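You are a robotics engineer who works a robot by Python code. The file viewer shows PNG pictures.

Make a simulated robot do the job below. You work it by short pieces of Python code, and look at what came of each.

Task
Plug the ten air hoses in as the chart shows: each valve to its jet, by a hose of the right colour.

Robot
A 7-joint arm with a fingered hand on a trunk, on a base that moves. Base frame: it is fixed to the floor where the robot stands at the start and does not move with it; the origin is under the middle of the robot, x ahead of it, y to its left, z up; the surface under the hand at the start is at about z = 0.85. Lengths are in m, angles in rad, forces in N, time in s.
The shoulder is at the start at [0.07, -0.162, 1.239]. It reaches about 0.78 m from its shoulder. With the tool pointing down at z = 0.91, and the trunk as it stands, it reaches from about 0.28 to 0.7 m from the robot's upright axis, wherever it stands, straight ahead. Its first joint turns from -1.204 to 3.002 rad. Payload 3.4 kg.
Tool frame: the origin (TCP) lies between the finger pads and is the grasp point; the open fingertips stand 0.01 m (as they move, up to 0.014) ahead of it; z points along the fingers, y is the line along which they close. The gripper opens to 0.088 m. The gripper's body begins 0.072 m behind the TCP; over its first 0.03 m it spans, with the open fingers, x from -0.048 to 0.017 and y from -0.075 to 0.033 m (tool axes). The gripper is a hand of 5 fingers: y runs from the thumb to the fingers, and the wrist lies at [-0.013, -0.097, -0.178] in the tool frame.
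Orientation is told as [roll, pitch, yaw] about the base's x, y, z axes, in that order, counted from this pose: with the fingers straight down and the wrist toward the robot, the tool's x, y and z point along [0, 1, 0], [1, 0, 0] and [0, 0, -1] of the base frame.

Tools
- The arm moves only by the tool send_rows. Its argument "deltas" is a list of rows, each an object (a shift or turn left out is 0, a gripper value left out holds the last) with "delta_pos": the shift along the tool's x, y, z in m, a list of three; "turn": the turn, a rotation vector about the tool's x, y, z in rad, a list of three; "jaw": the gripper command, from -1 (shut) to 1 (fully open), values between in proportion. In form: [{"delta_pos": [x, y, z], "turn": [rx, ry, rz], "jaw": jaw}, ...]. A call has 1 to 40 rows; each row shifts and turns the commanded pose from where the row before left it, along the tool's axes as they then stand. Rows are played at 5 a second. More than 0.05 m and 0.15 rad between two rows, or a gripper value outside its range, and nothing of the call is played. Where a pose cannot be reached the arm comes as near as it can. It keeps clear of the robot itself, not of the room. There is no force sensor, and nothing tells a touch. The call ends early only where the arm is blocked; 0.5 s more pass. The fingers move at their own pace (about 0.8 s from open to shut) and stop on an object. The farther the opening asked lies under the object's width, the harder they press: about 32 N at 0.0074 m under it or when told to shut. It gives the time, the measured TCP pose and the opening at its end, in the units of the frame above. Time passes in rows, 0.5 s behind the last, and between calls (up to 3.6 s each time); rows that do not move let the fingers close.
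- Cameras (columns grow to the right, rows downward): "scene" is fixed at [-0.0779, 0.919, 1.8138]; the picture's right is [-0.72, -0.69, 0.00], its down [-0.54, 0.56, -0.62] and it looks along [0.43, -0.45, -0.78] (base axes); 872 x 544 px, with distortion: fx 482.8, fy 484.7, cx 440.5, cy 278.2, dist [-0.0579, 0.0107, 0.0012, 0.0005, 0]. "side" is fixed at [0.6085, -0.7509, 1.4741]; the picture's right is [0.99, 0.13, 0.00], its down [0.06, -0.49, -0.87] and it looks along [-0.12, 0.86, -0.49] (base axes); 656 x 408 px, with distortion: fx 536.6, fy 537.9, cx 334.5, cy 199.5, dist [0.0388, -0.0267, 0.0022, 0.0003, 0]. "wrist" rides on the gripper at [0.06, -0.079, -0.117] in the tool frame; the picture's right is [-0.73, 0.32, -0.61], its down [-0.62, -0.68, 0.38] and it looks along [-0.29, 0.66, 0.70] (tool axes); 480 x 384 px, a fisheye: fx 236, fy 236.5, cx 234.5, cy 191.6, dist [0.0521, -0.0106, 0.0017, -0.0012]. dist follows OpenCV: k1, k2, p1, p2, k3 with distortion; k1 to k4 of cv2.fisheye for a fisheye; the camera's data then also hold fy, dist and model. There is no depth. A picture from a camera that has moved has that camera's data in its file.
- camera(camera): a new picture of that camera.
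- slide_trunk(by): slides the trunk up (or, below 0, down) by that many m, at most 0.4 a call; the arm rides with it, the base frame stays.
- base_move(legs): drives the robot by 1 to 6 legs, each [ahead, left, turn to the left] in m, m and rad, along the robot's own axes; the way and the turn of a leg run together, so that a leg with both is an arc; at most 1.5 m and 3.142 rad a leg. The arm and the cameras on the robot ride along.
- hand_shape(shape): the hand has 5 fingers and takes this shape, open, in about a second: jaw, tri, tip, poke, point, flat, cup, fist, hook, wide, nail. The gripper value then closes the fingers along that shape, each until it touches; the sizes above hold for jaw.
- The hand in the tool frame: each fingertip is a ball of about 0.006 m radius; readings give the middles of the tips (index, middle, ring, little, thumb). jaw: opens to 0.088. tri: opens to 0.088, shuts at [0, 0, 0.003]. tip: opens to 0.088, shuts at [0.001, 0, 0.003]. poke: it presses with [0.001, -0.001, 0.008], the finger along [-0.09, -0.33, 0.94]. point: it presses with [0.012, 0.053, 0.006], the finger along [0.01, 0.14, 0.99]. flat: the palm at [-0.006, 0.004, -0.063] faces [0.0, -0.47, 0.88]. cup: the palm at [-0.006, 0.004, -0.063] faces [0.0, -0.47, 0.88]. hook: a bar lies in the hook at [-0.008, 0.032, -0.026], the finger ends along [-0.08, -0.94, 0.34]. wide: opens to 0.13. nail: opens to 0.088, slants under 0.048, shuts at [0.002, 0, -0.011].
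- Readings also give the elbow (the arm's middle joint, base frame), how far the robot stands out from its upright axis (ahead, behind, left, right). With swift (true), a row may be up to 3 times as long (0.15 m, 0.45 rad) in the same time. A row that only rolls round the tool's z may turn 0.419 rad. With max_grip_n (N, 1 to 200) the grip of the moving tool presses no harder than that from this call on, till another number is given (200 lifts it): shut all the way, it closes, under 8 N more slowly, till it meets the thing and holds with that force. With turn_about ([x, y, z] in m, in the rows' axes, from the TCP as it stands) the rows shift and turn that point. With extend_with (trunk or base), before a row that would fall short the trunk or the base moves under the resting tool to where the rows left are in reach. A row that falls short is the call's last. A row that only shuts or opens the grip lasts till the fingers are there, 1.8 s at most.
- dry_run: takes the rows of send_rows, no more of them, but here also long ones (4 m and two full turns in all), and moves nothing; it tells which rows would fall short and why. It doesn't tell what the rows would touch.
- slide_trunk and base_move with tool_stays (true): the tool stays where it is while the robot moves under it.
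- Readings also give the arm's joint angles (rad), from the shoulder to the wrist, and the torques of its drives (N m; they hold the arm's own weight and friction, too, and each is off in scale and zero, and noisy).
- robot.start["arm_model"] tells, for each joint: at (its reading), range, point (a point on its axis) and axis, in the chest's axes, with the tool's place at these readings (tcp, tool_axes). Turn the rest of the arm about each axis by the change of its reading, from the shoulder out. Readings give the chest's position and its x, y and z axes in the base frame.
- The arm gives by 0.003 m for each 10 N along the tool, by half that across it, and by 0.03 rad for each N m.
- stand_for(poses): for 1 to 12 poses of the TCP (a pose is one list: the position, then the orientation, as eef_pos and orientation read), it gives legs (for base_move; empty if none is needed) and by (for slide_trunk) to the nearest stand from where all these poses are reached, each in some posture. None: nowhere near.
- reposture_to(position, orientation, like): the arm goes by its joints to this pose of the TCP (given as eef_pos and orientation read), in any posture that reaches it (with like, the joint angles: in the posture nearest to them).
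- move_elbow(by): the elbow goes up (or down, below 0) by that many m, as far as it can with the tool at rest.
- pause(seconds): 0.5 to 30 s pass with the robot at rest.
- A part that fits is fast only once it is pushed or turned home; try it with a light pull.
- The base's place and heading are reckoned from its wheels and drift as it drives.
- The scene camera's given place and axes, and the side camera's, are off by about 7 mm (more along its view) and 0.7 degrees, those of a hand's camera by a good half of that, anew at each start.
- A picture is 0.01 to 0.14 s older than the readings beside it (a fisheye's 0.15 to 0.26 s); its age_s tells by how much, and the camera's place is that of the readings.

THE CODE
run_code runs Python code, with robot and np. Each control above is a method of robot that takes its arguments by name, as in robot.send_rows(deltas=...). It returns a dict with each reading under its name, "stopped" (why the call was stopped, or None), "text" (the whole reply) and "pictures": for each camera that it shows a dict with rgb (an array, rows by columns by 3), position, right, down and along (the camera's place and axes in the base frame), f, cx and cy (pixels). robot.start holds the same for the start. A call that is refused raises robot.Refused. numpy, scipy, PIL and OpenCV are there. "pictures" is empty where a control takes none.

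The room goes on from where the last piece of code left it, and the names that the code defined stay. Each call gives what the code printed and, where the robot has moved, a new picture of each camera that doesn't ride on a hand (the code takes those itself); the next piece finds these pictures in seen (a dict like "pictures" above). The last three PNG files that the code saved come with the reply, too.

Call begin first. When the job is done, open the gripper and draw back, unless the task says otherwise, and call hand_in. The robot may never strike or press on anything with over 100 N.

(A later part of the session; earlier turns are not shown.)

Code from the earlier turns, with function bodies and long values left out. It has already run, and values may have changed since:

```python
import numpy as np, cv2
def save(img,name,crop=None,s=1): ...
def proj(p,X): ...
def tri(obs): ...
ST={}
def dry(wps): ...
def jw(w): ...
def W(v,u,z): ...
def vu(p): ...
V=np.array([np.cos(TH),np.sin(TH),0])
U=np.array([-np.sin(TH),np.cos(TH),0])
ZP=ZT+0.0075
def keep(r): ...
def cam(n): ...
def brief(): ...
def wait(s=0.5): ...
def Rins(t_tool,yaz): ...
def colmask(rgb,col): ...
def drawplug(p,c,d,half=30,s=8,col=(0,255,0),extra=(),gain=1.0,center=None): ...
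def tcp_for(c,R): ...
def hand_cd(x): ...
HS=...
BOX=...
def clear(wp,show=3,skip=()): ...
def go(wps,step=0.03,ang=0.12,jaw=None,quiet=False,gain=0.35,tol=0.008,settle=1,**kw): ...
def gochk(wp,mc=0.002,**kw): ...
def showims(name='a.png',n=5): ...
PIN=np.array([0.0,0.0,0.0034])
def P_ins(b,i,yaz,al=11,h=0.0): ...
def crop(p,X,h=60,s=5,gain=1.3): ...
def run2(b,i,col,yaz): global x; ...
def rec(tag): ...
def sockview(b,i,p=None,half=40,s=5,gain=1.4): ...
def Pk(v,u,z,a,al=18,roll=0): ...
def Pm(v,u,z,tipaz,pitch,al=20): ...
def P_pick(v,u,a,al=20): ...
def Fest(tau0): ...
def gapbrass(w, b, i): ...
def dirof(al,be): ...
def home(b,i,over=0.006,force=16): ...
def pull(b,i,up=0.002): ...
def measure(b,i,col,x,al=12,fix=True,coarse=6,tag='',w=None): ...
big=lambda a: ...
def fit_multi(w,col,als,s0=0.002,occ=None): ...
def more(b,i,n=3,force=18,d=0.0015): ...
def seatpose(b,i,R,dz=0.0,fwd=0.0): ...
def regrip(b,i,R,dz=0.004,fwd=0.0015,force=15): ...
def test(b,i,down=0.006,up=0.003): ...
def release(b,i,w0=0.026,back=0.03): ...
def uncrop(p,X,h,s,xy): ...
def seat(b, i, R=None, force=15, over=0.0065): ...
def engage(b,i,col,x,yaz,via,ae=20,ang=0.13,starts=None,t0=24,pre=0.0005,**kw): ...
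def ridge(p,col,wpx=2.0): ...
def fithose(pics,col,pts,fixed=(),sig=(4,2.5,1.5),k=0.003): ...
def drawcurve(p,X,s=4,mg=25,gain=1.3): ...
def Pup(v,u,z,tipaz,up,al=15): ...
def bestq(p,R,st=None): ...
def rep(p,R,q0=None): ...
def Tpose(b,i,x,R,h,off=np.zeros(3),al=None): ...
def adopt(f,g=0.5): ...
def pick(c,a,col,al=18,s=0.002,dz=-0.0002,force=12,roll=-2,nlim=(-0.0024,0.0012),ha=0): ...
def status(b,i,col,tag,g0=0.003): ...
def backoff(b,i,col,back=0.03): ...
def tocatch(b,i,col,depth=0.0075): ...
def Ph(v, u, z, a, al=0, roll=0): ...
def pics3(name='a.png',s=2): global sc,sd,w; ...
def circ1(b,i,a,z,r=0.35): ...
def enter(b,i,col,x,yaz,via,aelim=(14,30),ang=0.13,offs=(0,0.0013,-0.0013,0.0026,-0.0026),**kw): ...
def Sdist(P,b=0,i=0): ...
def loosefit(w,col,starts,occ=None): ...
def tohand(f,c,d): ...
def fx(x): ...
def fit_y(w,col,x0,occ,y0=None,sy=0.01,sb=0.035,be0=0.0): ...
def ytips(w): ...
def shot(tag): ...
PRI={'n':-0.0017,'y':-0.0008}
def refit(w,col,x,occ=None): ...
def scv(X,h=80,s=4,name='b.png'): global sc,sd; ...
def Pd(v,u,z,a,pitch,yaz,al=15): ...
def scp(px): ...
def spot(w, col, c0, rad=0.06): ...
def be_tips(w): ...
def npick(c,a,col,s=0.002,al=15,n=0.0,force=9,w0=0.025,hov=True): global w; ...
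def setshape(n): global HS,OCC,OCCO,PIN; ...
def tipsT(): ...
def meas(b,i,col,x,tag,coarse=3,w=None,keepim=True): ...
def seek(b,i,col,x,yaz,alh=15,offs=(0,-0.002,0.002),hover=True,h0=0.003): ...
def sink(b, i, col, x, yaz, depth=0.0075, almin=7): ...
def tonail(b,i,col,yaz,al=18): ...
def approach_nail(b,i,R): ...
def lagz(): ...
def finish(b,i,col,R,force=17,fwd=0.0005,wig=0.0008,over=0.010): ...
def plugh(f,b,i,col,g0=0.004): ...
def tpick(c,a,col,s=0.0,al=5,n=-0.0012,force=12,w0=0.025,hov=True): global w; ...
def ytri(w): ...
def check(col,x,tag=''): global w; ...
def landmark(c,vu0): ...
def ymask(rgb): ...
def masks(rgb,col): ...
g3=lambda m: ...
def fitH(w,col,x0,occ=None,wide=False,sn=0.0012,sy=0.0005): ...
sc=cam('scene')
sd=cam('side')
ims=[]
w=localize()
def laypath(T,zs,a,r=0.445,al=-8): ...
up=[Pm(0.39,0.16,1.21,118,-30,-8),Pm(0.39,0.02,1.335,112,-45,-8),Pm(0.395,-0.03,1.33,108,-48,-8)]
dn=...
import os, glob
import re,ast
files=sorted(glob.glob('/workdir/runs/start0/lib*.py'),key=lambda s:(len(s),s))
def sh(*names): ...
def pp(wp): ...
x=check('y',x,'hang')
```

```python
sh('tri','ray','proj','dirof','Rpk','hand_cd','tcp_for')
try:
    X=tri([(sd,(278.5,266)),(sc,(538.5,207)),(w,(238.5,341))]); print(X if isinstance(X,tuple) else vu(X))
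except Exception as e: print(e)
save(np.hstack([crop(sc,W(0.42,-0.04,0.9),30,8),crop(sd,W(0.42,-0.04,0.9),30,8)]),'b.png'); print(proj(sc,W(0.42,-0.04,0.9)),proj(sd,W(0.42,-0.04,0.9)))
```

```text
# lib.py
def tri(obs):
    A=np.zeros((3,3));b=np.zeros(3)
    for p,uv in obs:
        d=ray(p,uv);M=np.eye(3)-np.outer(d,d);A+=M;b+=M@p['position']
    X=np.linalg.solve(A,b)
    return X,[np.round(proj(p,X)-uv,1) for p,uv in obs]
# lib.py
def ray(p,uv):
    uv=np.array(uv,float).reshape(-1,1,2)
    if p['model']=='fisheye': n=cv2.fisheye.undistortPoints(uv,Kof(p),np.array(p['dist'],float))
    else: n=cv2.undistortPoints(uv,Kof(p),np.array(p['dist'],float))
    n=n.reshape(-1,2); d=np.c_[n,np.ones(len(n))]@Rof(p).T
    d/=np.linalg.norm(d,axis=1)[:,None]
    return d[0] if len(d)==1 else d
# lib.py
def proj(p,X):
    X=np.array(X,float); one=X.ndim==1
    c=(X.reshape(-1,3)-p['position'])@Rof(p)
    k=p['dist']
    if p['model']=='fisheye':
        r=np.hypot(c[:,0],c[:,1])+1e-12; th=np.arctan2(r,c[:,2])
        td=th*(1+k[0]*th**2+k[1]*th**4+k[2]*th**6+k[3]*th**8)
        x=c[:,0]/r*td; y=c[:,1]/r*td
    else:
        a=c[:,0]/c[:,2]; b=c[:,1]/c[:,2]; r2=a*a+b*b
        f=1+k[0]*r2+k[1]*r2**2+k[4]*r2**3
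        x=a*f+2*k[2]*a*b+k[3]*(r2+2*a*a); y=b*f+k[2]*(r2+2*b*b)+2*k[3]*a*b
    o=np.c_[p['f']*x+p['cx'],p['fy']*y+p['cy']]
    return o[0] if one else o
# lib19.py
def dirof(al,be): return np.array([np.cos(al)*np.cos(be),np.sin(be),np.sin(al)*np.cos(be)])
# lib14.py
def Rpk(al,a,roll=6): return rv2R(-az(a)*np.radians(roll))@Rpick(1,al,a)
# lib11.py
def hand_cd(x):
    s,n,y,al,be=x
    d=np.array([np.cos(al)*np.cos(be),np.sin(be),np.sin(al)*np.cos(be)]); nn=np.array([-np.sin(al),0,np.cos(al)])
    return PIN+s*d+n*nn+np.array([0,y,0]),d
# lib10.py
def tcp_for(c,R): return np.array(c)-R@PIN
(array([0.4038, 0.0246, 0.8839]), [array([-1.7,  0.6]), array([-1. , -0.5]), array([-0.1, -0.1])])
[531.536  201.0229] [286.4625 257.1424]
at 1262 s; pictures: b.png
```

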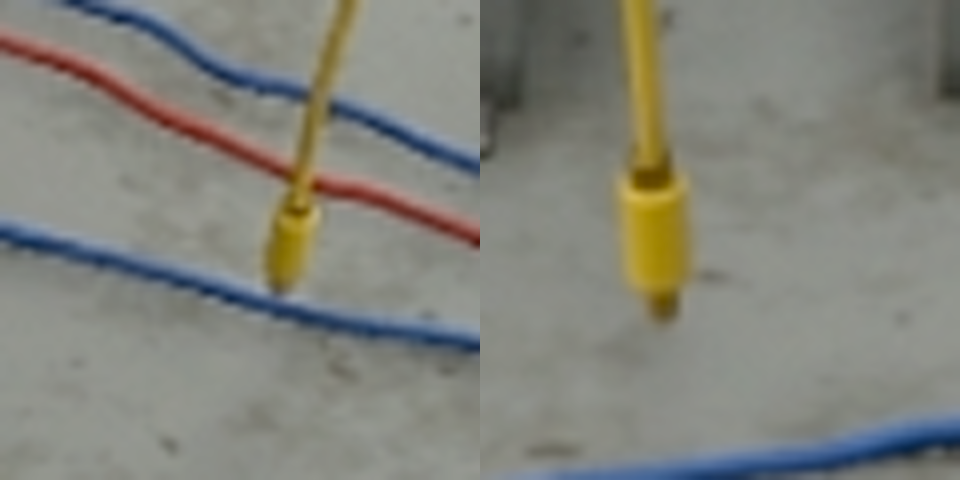

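```python
def ytip(p,X0,h=25):
    u0=np.round(proj(p,X0)).astype(int); m=colmask(p['rgb'][u0[1]-h:u0[1]+h,u0[0]-h:u0[0]+h],'y')>0.4
    yy,xx=np.nonzero(m); k=yy>=yy.max()-3; return np.array([xx[k].mean()+u0[0]-h,yy.max()+u0[1]-h])
for k in range(3):
    sc=cam('scene'); sd=cam('side'); X,e=tri([(p,ytip(p,W(0.41,-0.02,0.89),40)) for p in (sc,sd)]); print(ST['r']['time_s'],vu(X).round(3),e)
    wait(0.5)
x=check('y',x)
for du in (-0.06,-0.10):
    t=[(ST['p']+du*U,ST['R'])]; print(du,dry(t)[:200])
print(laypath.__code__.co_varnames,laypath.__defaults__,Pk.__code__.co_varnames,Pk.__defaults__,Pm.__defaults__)
```

```text
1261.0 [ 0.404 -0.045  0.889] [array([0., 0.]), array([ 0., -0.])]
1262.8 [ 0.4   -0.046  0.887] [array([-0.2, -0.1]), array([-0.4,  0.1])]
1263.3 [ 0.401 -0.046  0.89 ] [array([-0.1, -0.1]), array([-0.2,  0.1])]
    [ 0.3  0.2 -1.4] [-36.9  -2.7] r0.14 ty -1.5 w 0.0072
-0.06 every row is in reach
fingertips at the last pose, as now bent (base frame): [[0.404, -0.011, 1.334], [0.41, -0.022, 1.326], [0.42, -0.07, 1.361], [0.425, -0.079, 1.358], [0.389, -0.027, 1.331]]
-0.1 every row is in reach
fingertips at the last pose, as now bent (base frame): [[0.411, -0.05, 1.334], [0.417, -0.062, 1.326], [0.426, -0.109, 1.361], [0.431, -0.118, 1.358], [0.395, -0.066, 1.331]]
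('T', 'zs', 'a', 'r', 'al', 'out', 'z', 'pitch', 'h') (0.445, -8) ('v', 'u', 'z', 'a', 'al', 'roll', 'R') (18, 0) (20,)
at 1264 s; pictures: scene, side
```

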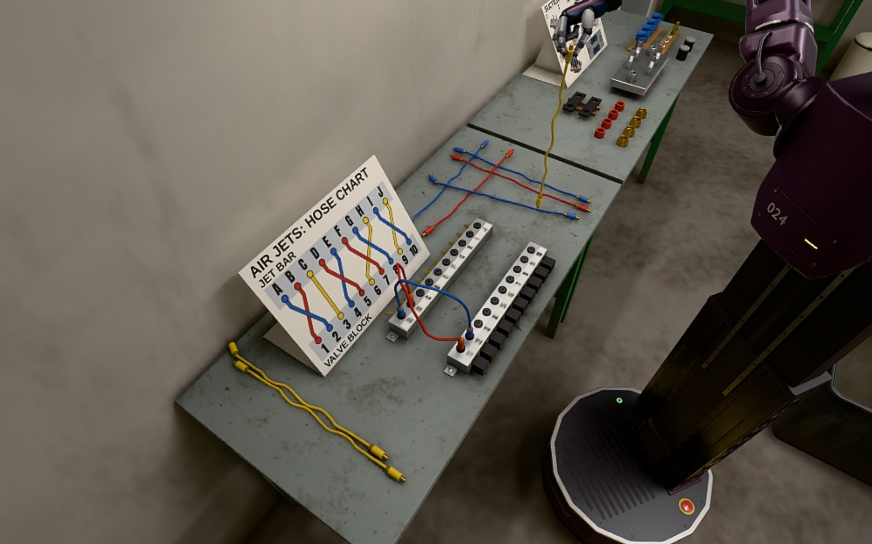

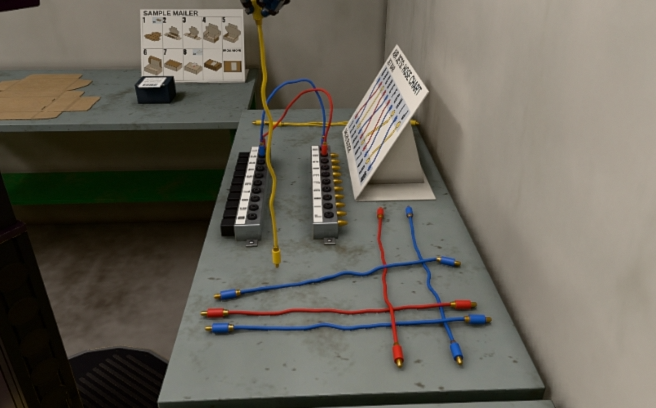

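```python
Rs=[t[1] for t in dn]
pts=[(0.402,-0.012,1.325),(0.402,-0.005,1.293),(0.405,0.085,1.275),(0.405,0.20,1.22),(0.408,0.29,1.135),(0.41,0.335,1.05),(0.412,0.35,0.96),(0.413,0.353,0.90)]
Rl=[Rs[0],Rs[0],Rs[1],Rs[2],Rs[3],Rs[4],Rs[5],Rs[6]]
dn2=[(tcp_for(W(*p),R),R) for p,R in zip(pts,Rl)]
print(dry(dn2)[:100]); clear(dn2)
gochk(dn2[:6],step=0.03,quiet=True,settle=2)
x=check('y',x); pics3('a.png'); print(brief())
```

```text
every row is in reach
fingertips at the last pose, as now bent (base frame): [[0.351, 0.429, 0.899],
clear [('valve', 24, 'thip', '47/47'), ('vsock', 25, 'thip', '47/47'), ('jet', 31, 'idip', '47/47')]
    [-0.2  0.9 -1.6] [-44.7  -3.9] r0.13 ty -1.6 w 0.0063
t1269 vuz[0.4123, 0.333, 1.0538] w0.0063 q[0.84, 1.27, -1.48, 1.84, 0.37, -0.9, 1.91] elb[0.31, 0.04, 1.36] base[-0.146, 0.178, 0.943] cz1.442
at 1270 s; pictures: scene, side, a.png
```

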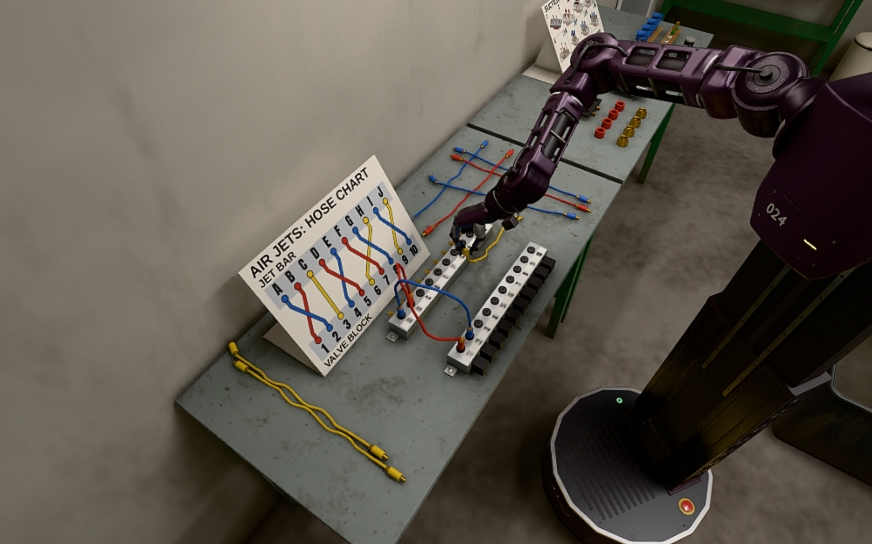

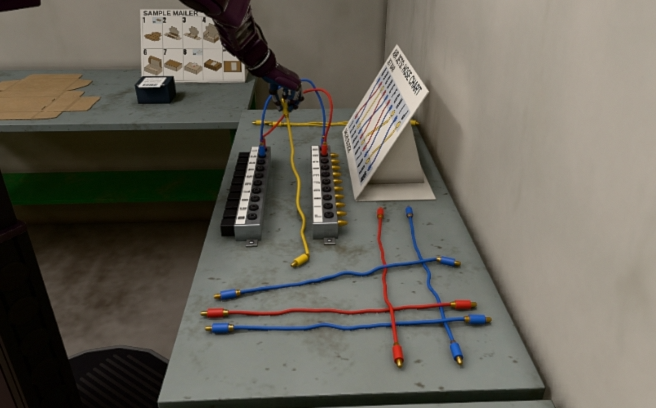

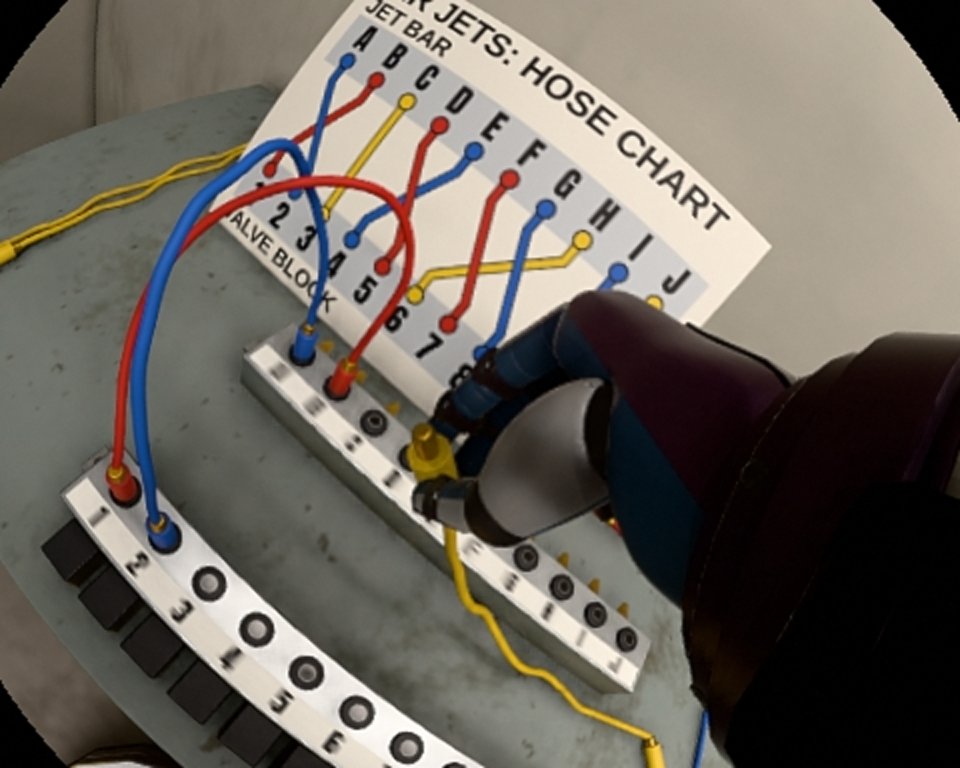

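```python
gochk(dn2[6:],step=0.02,quiet=True,settle=2)
x=check('y',x)
P=Ph(0.413,0.350,0.872,100,0); gochk([P],step=0.01,quiet=True,settle=2)
x=check('y',x); pics3('a.png'); print(brief())
```

```text
[ 0.3  1.1 -1.6] [-43.1  -3.1] r0.12 ty -1.2 w 0.0064
    [ 1.   0.7 -1.7] [-35.9  -3.6] r0.13 ty -1.7 w 0.0063
t1273 vuz[0.4141, 0.3518, 0.8757] w0.0063 q[0.68, 0.74, -1.53, 1.06, 0.24, -0.78, 1.94] elb[0.26, 0.15, 1.25] base[-0.146, 0.178, 0.943] cz1.441
at 1273 s; pictures: scene, side, a.png
```

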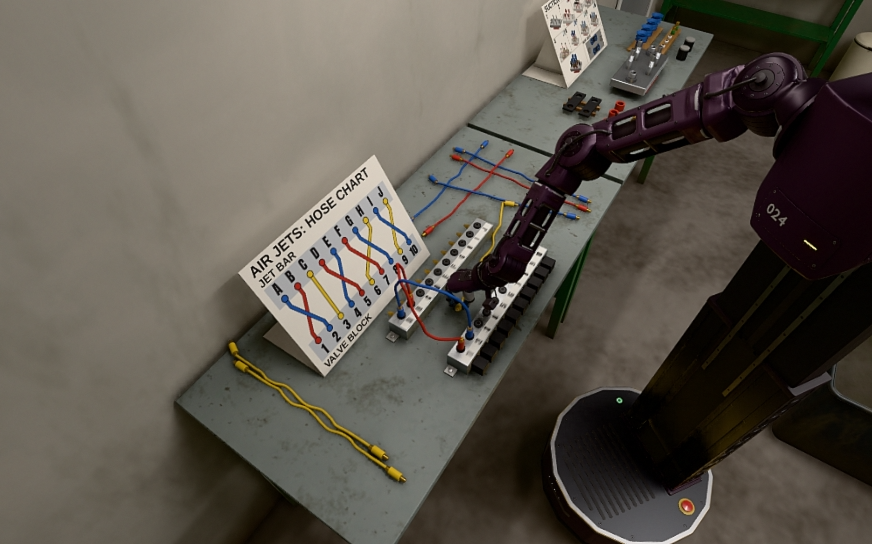

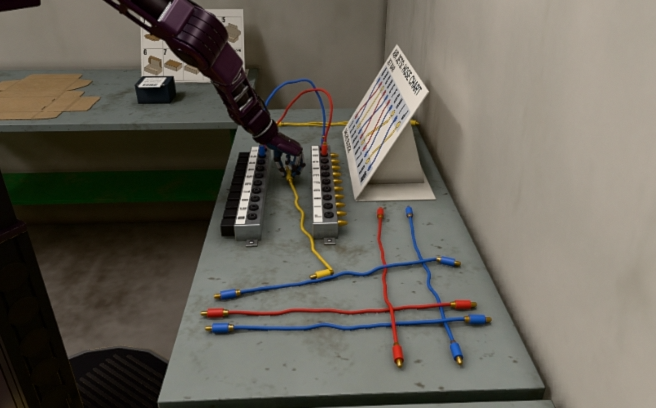

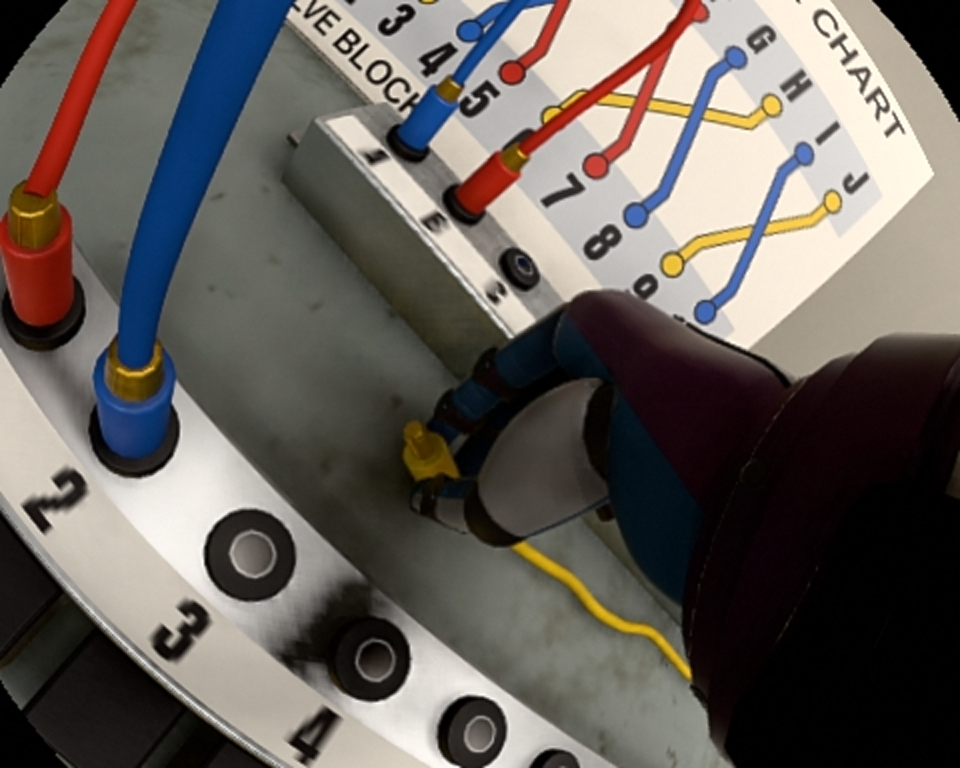

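```python
gochk([Ph(0.413,0.350,0.8595,100,2)],step=0.004,quiet=True,settle=2,gain=0,mc=-0.002)
x=check('y',x)
keep(robot.send_rows(deltas=[{'jaw':jw(v)} for v in (0.012,0.017,0.022,0.027)]+[{}]))
go([Ph(0.413,0.338,0.886,100,5)],step=0.012,quiet=True,settle=3)
pics3('a.png'); c,d,a,e=spot(w,'y',W(0.413,0.35,ZP),0.04); print(brief())
save(drawplug(w,c,d,40,8,gain=1.4),'b.png')
```

```text
[ 1.2 -0.1 -1.7] [-13.7  -3.8] r0.13 ty -2.5 w 0.0076
spot [0.4094 0.35   0.8578] 103.5 r0.10 1480
t1278 vuz[0.4146, 0.337, 0.8899] w0.0268 q[0.63, 0.85, -1.48, 1.21, 0.18, -0.76, 2.02] elb[0.28, 0.12, 1.26] base[-0.146, 0.178, 0.943] cz1.441
at 1278 s; pictures: scene, side, a.png, b.png
```

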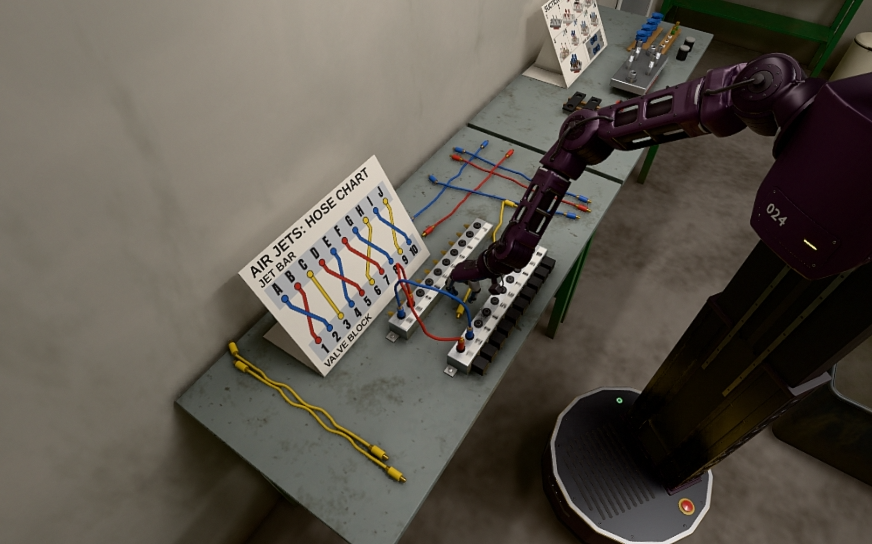

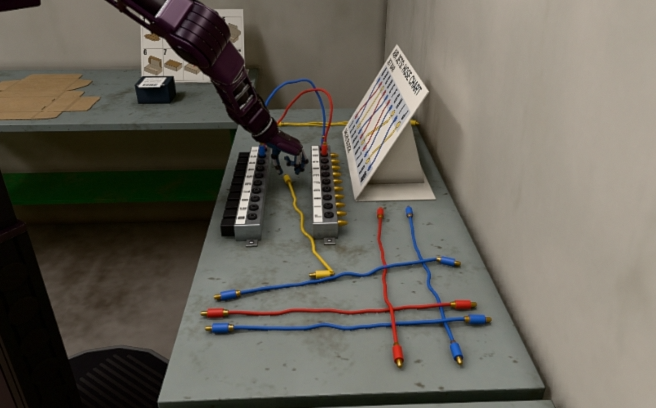

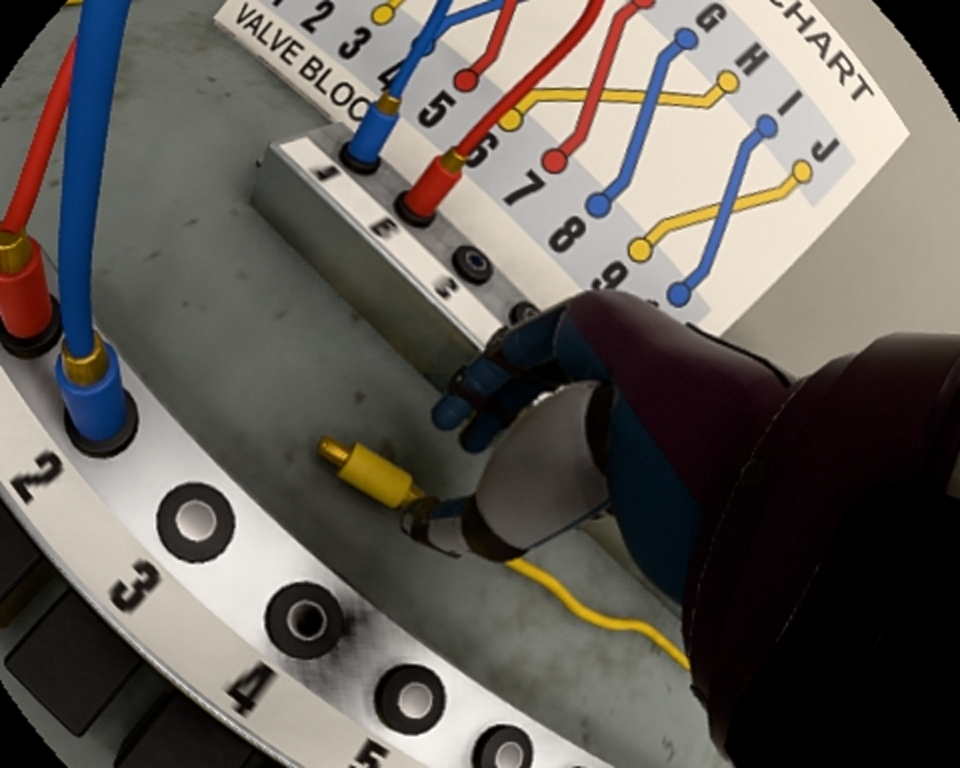

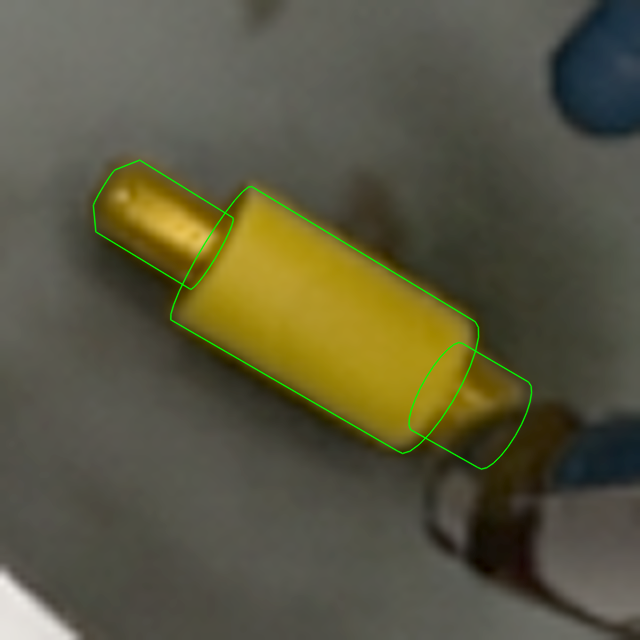

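```python
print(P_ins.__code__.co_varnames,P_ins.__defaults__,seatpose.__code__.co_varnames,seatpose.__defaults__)
pk=Ph(0.4094,0.35,0.872,103.5,5)
path=[Pm(0.405,0.335,0.92,112,12,5),Pm(0.385,0.315,0.97,135,32,5),Pm(0.36,0.32,0.99,160,52,7),Pm(0.347,0.355,0.975,180,74,10),P_ins(0,2,97,15,0.03),P_ins(0,2,97,15,0.003),P_ins(0,2,97,7,-0.012)]
pp(path)
print(dry([pk]+path).split('fingertips')[0]); clear([pk]+path[:5],5); clear(path[4:],6)
sh('Tpose','fitH','refit','Fest','lagz','tipsT'); print(HS)
```

```text
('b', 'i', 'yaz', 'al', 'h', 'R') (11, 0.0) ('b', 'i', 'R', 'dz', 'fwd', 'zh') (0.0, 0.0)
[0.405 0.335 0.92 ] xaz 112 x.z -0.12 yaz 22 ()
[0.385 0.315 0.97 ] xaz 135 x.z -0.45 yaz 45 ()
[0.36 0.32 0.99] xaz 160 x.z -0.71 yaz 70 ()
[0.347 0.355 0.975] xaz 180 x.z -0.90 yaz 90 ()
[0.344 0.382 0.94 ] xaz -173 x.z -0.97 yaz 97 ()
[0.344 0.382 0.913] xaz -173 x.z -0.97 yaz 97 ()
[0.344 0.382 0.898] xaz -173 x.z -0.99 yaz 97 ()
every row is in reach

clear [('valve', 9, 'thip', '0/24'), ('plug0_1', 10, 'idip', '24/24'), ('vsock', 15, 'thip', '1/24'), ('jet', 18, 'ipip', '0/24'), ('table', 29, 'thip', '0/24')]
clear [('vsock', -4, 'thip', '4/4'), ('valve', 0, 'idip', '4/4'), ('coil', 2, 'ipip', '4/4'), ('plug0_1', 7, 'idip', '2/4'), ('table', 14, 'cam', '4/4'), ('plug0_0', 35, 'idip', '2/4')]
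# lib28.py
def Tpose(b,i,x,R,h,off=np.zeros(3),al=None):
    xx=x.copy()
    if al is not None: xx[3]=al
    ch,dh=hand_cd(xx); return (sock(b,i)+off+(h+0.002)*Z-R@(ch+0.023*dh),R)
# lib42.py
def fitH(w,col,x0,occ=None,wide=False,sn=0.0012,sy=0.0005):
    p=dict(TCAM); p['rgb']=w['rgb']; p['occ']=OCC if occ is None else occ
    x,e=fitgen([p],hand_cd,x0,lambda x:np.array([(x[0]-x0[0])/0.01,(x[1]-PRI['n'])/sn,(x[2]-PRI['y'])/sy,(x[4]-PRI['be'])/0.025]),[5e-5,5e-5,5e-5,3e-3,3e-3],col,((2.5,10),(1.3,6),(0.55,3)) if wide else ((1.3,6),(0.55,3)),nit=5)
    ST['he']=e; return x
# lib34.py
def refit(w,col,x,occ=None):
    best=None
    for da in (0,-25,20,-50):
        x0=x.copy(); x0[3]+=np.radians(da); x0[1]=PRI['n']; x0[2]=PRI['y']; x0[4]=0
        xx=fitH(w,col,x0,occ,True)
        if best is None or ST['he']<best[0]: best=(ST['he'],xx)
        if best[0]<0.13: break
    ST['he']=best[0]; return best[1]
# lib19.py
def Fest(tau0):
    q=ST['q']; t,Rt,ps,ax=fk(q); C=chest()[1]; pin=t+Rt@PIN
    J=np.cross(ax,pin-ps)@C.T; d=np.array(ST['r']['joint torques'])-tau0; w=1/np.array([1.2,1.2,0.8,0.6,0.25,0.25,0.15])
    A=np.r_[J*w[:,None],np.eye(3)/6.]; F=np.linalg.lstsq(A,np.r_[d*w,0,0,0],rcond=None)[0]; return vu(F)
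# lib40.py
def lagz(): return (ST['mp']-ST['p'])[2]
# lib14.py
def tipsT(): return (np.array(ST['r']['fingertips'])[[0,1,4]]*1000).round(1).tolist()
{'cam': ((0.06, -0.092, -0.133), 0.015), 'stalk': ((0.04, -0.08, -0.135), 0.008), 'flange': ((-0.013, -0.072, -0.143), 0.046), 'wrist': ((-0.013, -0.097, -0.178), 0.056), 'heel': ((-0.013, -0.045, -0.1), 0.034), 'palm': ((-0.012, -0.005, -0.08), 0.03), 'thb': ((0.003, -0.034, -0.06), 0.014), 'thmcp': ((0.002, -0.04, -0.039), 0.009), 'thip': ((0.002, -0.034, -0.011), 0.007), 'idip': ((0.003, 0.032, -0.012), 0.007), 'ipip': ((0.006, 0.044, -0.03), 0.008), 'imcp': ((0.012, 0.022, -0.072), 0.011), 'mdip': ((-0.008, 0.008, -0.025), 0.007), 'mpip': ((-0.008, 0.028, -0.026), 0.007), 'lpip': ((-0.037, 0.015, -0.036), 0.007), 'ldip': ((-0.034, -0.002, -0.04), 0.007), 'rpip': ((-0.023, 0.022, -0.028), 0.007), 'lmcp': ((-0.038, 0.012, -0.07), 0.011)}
at 1278 s; pictures: scene, side
```

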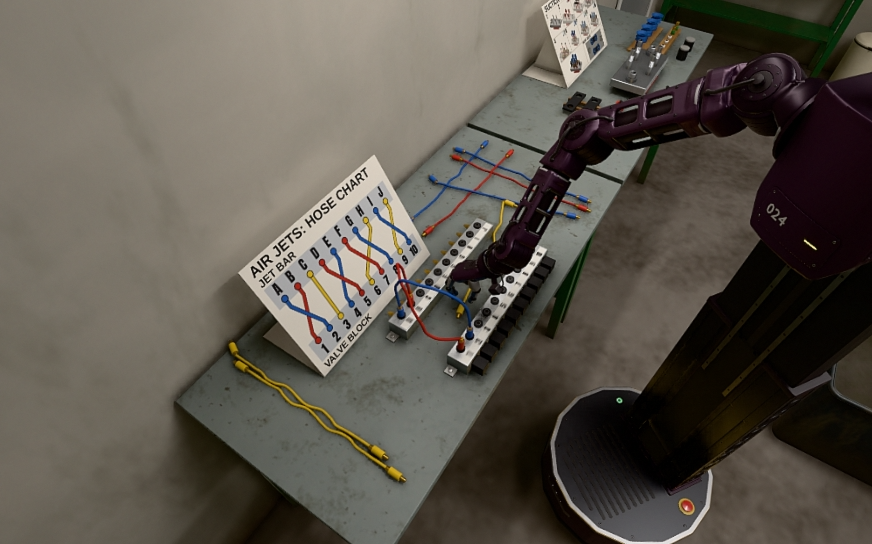

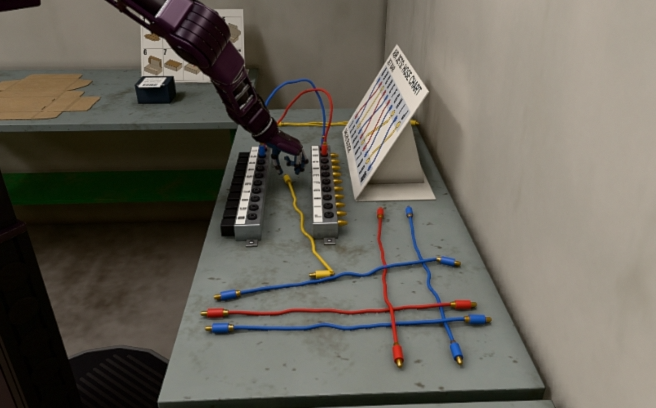

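```python
ims.clear()
x=tpick(c,a,'y')
go(path[:4],step=0.022,ang=0.11,quiet=True,settle=2)
x=check('y',x,'over'); pics3('a.png'); showims(ims,'b.png') if showims.__code__.co_argcount>1 else showims(); print(brief())
```

```text
plug [0.4098 0.3505 0.8578] 103.4 res 0.106 moved [0.4 0.5 0. ]
   down [-0.7 -1.2 -1.2] [ 4.9 -1.3] r0.11
   shut [-0.9 -1.5  1. ] [ 4.9 -1. ] r0.10 tips y 0.1
   lifted [-1.1 -0.9  1. ] [ 6.3 -0.7] r0.10 ty 0.4 w 0.0111
   size y: before 1.5 (plane -1.2) lifted 8.2 tips y 0.4
   over [-0.1 -0.7  1.1] [-10.    0.1] r0.20 ty 0.8 w 0.0106
Traceback (most recent call last):
  File "code221", line 4, in <module>
    x=check('y',x,'over'); pics3('a.png'); showims(ims,'b.png') if showims.__code__.co_argcount>1 else showims(); print(brief())
                                           ~~~~~~~^^^^^^^^^^^^^
TypeError: unsupported operand type(s) for %: 'int' and 'str'
at 1292 s; pictures: scene, side, a.png
```

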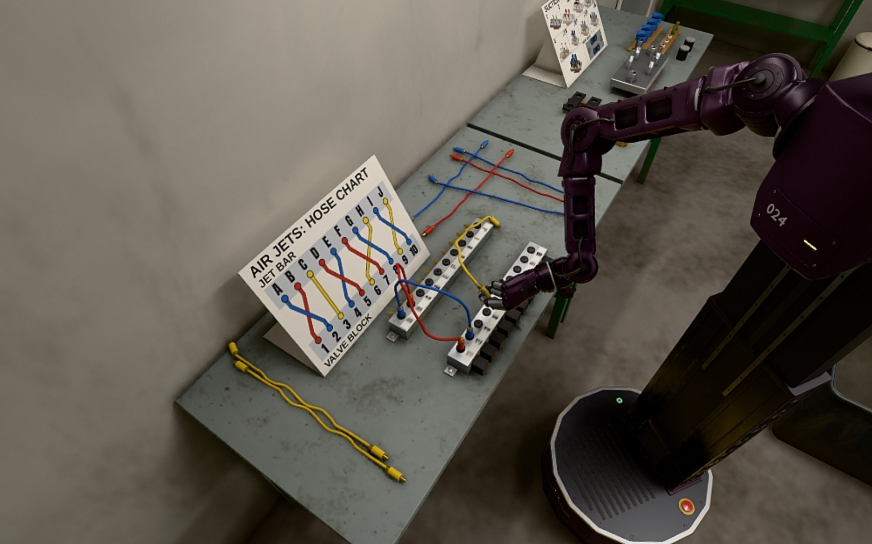

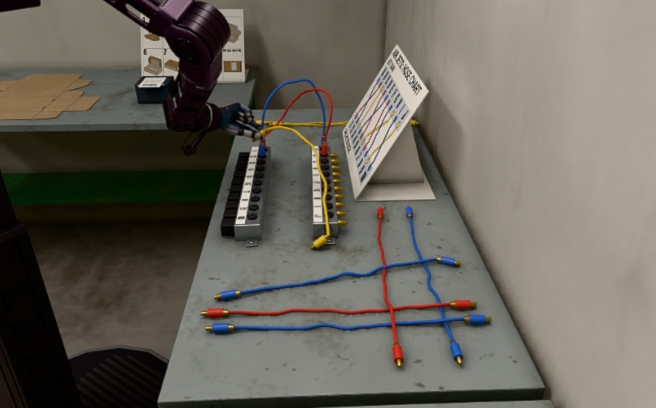

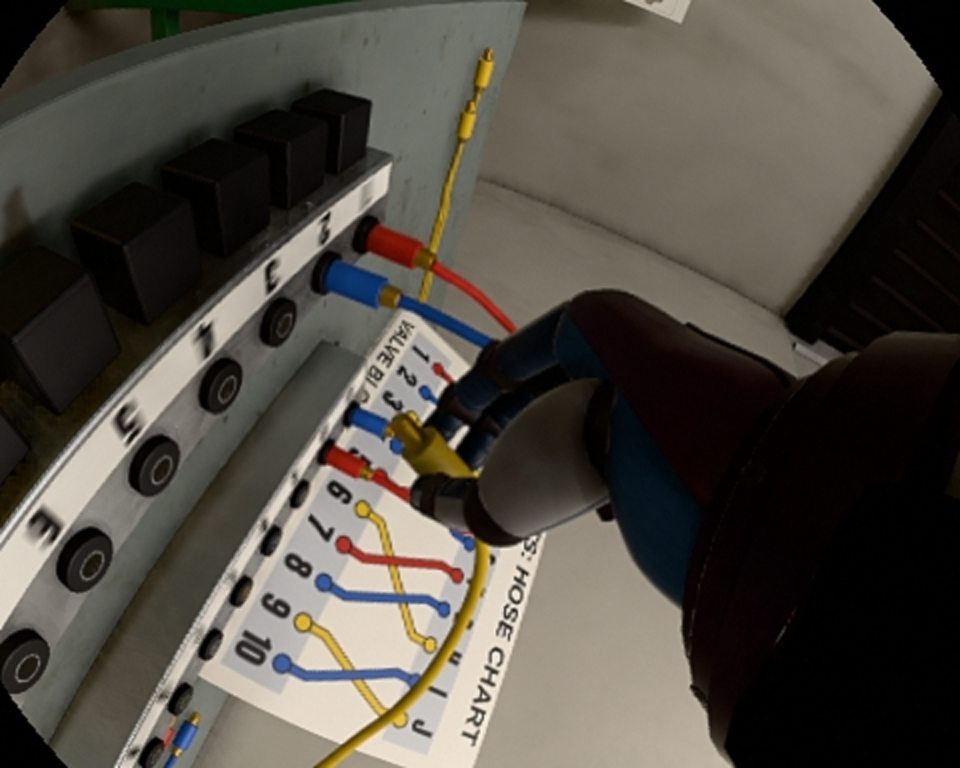

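```python
sh('showims','fitgen','mkres','masks'); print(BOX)
def Pv(v,u,z,yaz,al): R=Rins(dirof(np.radians(al),0),yaz); return (tcp_for(W(v,u,z),R),R)
for al in (22,28):
  for yz in (105,115):
    ep=[Pv(0.385,0.335,0.94,yz,al),Pv(0.385,0.335,0.9035,yz,al),Pv(0.372,0.33,0.906,yz,al),Pv(0.362,0.326,0.909,yz,al)]
    print(al,yz,dry(ep)[:30]); clear(ep,4)
showims('b.png')
```

```text
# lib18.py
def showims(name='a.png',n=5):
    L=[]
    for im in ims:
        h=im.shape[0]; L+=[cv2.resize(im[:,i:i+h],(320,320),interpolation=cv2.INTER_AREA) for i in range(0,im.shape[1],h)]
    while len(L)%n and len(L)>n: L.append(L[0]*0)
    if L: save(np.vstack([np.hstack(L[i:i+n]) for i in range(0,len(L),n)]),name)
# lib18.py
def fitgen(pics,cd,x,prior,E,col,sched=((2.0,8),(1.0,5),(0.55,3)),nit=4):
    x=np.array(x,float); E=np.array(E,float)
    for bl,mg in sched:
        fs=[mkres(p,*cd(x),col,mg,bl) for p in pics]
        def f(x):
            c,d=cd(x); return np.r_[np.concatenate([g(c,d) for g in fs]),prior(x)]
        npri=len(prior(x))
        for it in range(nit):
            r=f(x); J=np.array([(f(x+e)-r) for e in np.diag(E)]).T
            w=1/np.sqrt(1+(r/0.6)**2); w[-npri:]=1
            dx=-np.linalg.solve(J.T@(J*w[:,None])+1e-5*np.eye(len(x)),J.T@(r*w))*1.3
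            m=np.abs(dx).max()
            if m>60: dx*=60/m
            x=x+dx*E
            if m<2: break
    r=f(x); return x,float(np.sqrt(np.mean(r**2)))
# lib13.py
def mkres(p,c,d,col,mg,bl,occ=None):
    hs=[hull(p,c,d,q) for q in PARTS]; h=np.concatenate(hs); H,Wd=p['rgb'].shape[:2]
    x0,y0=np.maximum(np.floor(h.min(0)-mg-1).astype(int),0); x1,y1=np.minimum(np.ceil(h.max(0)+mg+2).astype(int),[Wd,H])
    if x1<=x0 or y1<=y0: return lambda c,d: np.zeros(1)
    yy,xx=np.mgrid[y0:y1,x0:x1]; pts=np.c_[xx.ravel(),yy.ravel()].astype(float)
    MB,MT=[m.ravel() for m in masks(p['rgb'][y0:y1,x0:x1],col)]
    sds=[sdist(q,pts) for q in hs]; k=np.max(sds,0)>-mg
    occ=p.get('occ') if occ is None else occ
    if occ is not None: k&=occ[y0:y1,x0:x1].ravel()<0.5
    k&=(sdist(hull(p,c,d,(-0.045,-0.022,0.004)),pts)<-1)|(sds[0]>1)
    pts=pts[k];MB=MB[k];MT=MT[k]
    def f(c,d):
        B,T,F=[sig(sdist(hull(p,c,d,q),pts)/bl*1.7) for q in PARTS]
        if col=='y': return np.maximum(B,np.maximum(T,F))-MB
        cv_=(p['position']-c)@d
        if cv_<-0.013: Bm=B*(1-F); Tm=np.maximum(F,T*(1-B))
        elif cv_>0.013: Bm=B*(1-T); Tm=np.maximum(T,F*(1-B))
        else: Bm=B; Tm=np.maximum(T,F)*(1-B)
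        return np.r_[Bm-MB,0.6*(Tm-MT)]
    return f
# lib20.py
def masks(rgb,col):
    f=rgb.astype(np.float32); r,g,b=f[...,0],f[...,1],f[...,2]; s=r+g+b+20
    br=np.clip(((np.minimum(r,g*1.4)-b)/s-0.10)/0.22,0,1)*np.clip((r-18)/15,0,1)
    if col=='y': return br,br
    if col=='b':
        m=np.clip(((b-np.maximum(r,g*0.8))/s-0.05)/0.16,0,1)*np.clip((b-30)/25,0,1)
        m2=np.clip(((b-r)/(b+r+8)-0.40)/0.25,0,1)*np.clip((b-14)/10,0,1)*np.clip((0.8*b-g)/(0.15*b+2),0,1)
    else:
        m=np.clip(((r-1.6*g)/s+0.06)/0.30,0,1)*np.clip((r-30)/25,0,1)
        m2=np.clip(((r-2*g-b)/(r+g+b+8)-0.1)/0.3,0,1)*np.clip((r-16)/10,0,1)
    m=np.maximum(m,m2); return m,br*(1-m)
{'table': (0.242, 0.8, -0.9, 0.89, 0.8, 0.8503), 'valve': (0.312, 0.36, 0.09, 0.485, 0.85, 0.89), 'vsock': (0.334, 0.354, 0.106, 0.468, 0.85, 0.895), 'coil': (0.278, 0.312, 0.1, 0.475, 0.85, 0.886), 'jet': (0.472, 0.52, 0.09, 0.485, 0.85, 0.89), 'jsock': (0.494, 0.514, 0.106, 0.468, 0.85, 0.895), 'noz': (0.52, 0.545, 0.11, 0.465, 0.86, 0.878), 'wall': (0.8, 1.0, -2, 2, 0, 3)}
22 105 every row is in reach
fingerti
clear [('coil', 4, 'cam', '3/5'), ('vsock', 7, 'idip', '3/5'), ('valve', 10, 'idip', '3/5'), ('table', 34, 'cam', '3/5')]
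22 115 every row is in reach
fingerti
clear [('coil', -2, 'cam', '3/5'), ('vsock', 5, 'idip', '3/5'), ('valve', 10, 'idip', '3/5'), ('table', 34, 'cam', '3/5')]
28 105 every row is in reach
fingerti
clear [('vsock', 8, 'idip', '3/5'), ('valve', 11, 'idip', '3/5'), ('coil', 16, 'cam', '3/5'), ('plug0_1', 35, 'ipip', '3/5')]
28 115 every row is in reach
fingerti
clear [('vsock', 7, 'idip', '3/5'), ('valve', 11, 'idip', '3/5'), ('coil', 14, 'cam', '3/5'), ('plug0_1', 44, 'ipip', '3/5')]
at 1292 s; pictures: scene, side, b.png
```

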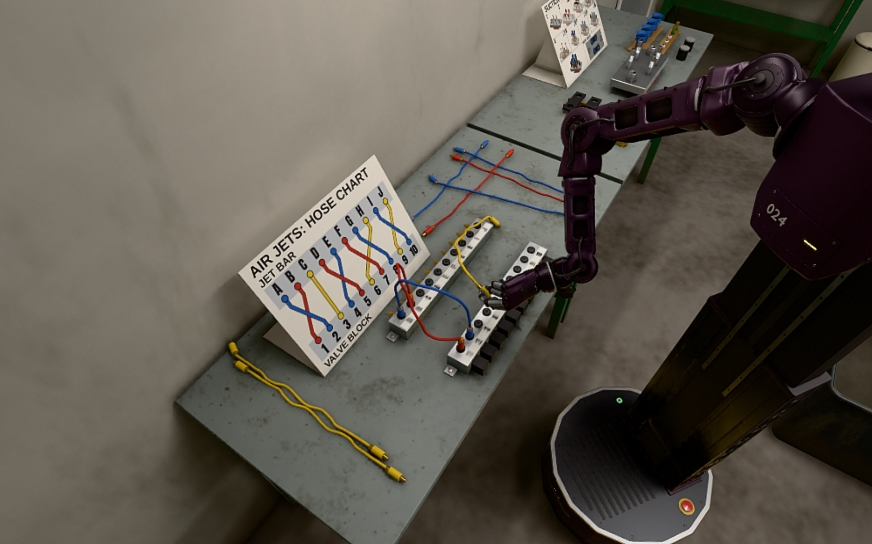

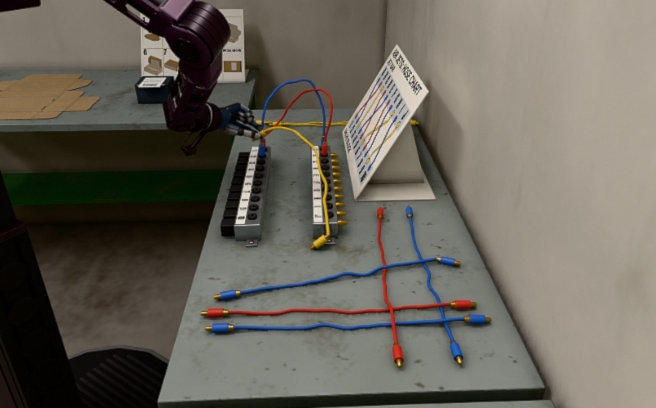

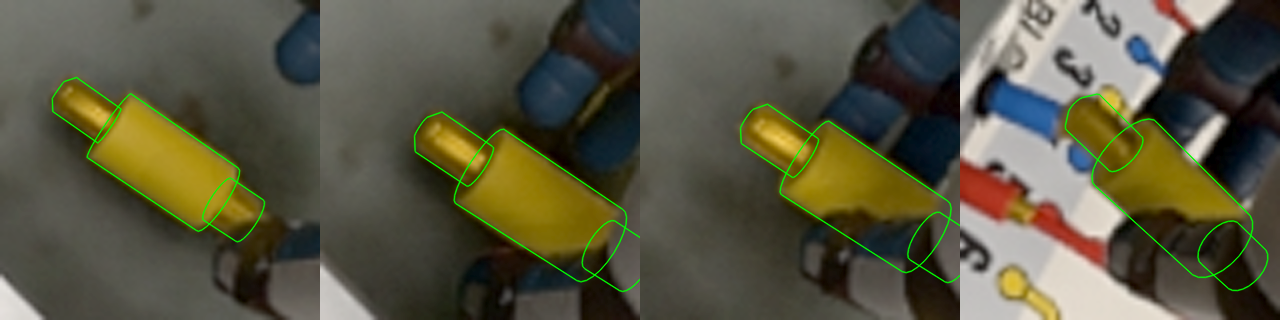

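```python
ims.clear()
yz,al=108,25
go([Pv(0.375,0.345,0.955,100,25),Pv(0.388,0.338,0.925,yz,al)],step=0.02,quiet=True,settle=2)
x=check('y',x,'above')
ch,dh=hand_cd(x); tipw=vu(w['tp']+w['tR']@(ch+0.025*dh)); print('tip',tipw.round(4))
assert tipw[0]>0.364 and ST['he']<0.25
go([Pv(0.388,0.338,0.9045,yz,al),Pv(0.378,0.335,0.906,yz,al),Pv(0.3675,0.332,0.908,yz,al)],step=0.006,quiet=True,gain=0,settle=3)
x=check('y',x,'pushed'); pics3('a.png'); showims('b.png'); print(brief())
```

```text
above [0.1 0.5 1. ] [-32.    0.2] r0.21 ty 0.6 w 0.0094
tip [0.3681 0.3321 0.9103]
   pushed [-3.6  0.5  0.9] [-33.7  -0.4] r0.23 ty 0.5 w 0.0095
t1296 vuz[0.3642, 0.3308, 0.9102] w0.0095 q[0.56, 0.84, -1.9, 1.24, -1.18, -1.02, 1.44] elb[0.26, 0.1, 1.24] base[-0.146, 0.178, 0.943] cz1.440
at 1296 s; pictures: scene, side, a.png, b.png
```

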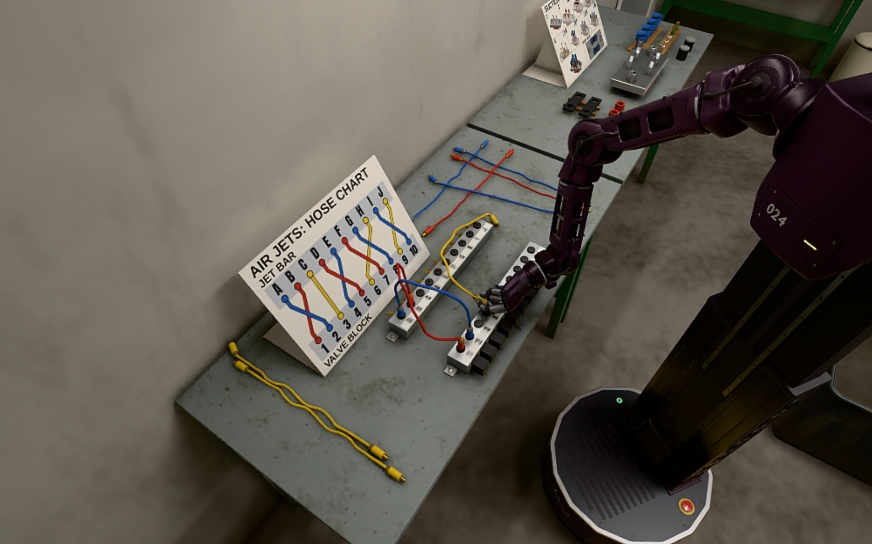

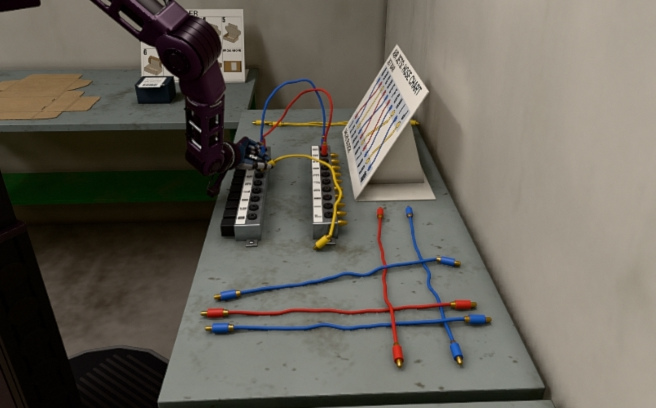

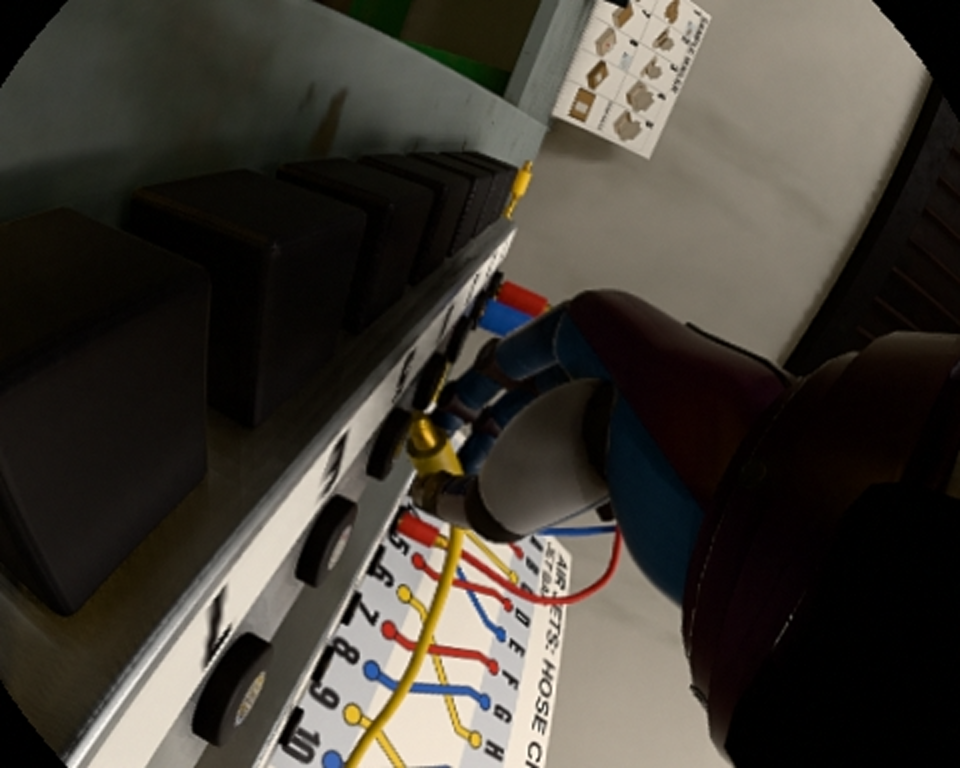

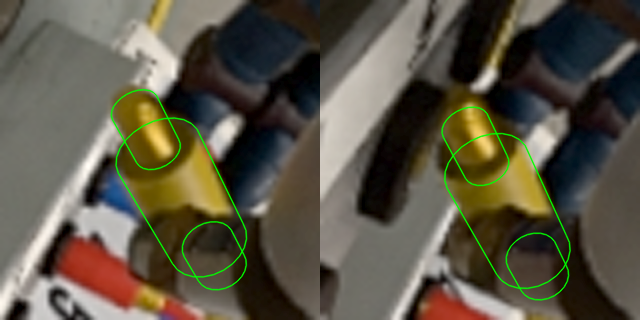

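```python
ims.clear()
back=[Pv(0.372,0.335,0.94,105,25),Pm(0.375,0.32,1.0,160,45,5),Pm(0.385,0.28,1.08,130,5,5)]+up[:2]+[(tcp_for(W(0.385,-0.02,1.33),up[2][1]),up[2][1])]
gochk(back,step=0.035,quiet=True,settle=8)
x=check('y',x,'hang'); pics3('a.png'); X,e=tri([(p,ytip(p,W(0.40,-0.03,0.89),40)) for p in (sc,sd)]); print(vu(X).round(3),e,brief())
```

```text
hang [-0.1  2.1  0.9] [-48.7  -1. ] r0.17 ty -0.4 w 0.0094
[ 0.337 -0.06   0.839] [array([2.8, 0.8]), array([ 4.4, -0.9])] t1305 vuz[0.3888, -0.0267, 1.3323] w0.0094 q[0.25, 2.37, -1.78, 1.6, 0.87, 1.18, 1.76] elb[0.18, -0.05, 1.63] base[-0.146, 0.178, 0.943] cz1.441
at 1308 s; pictures: scene, side, a.png
```

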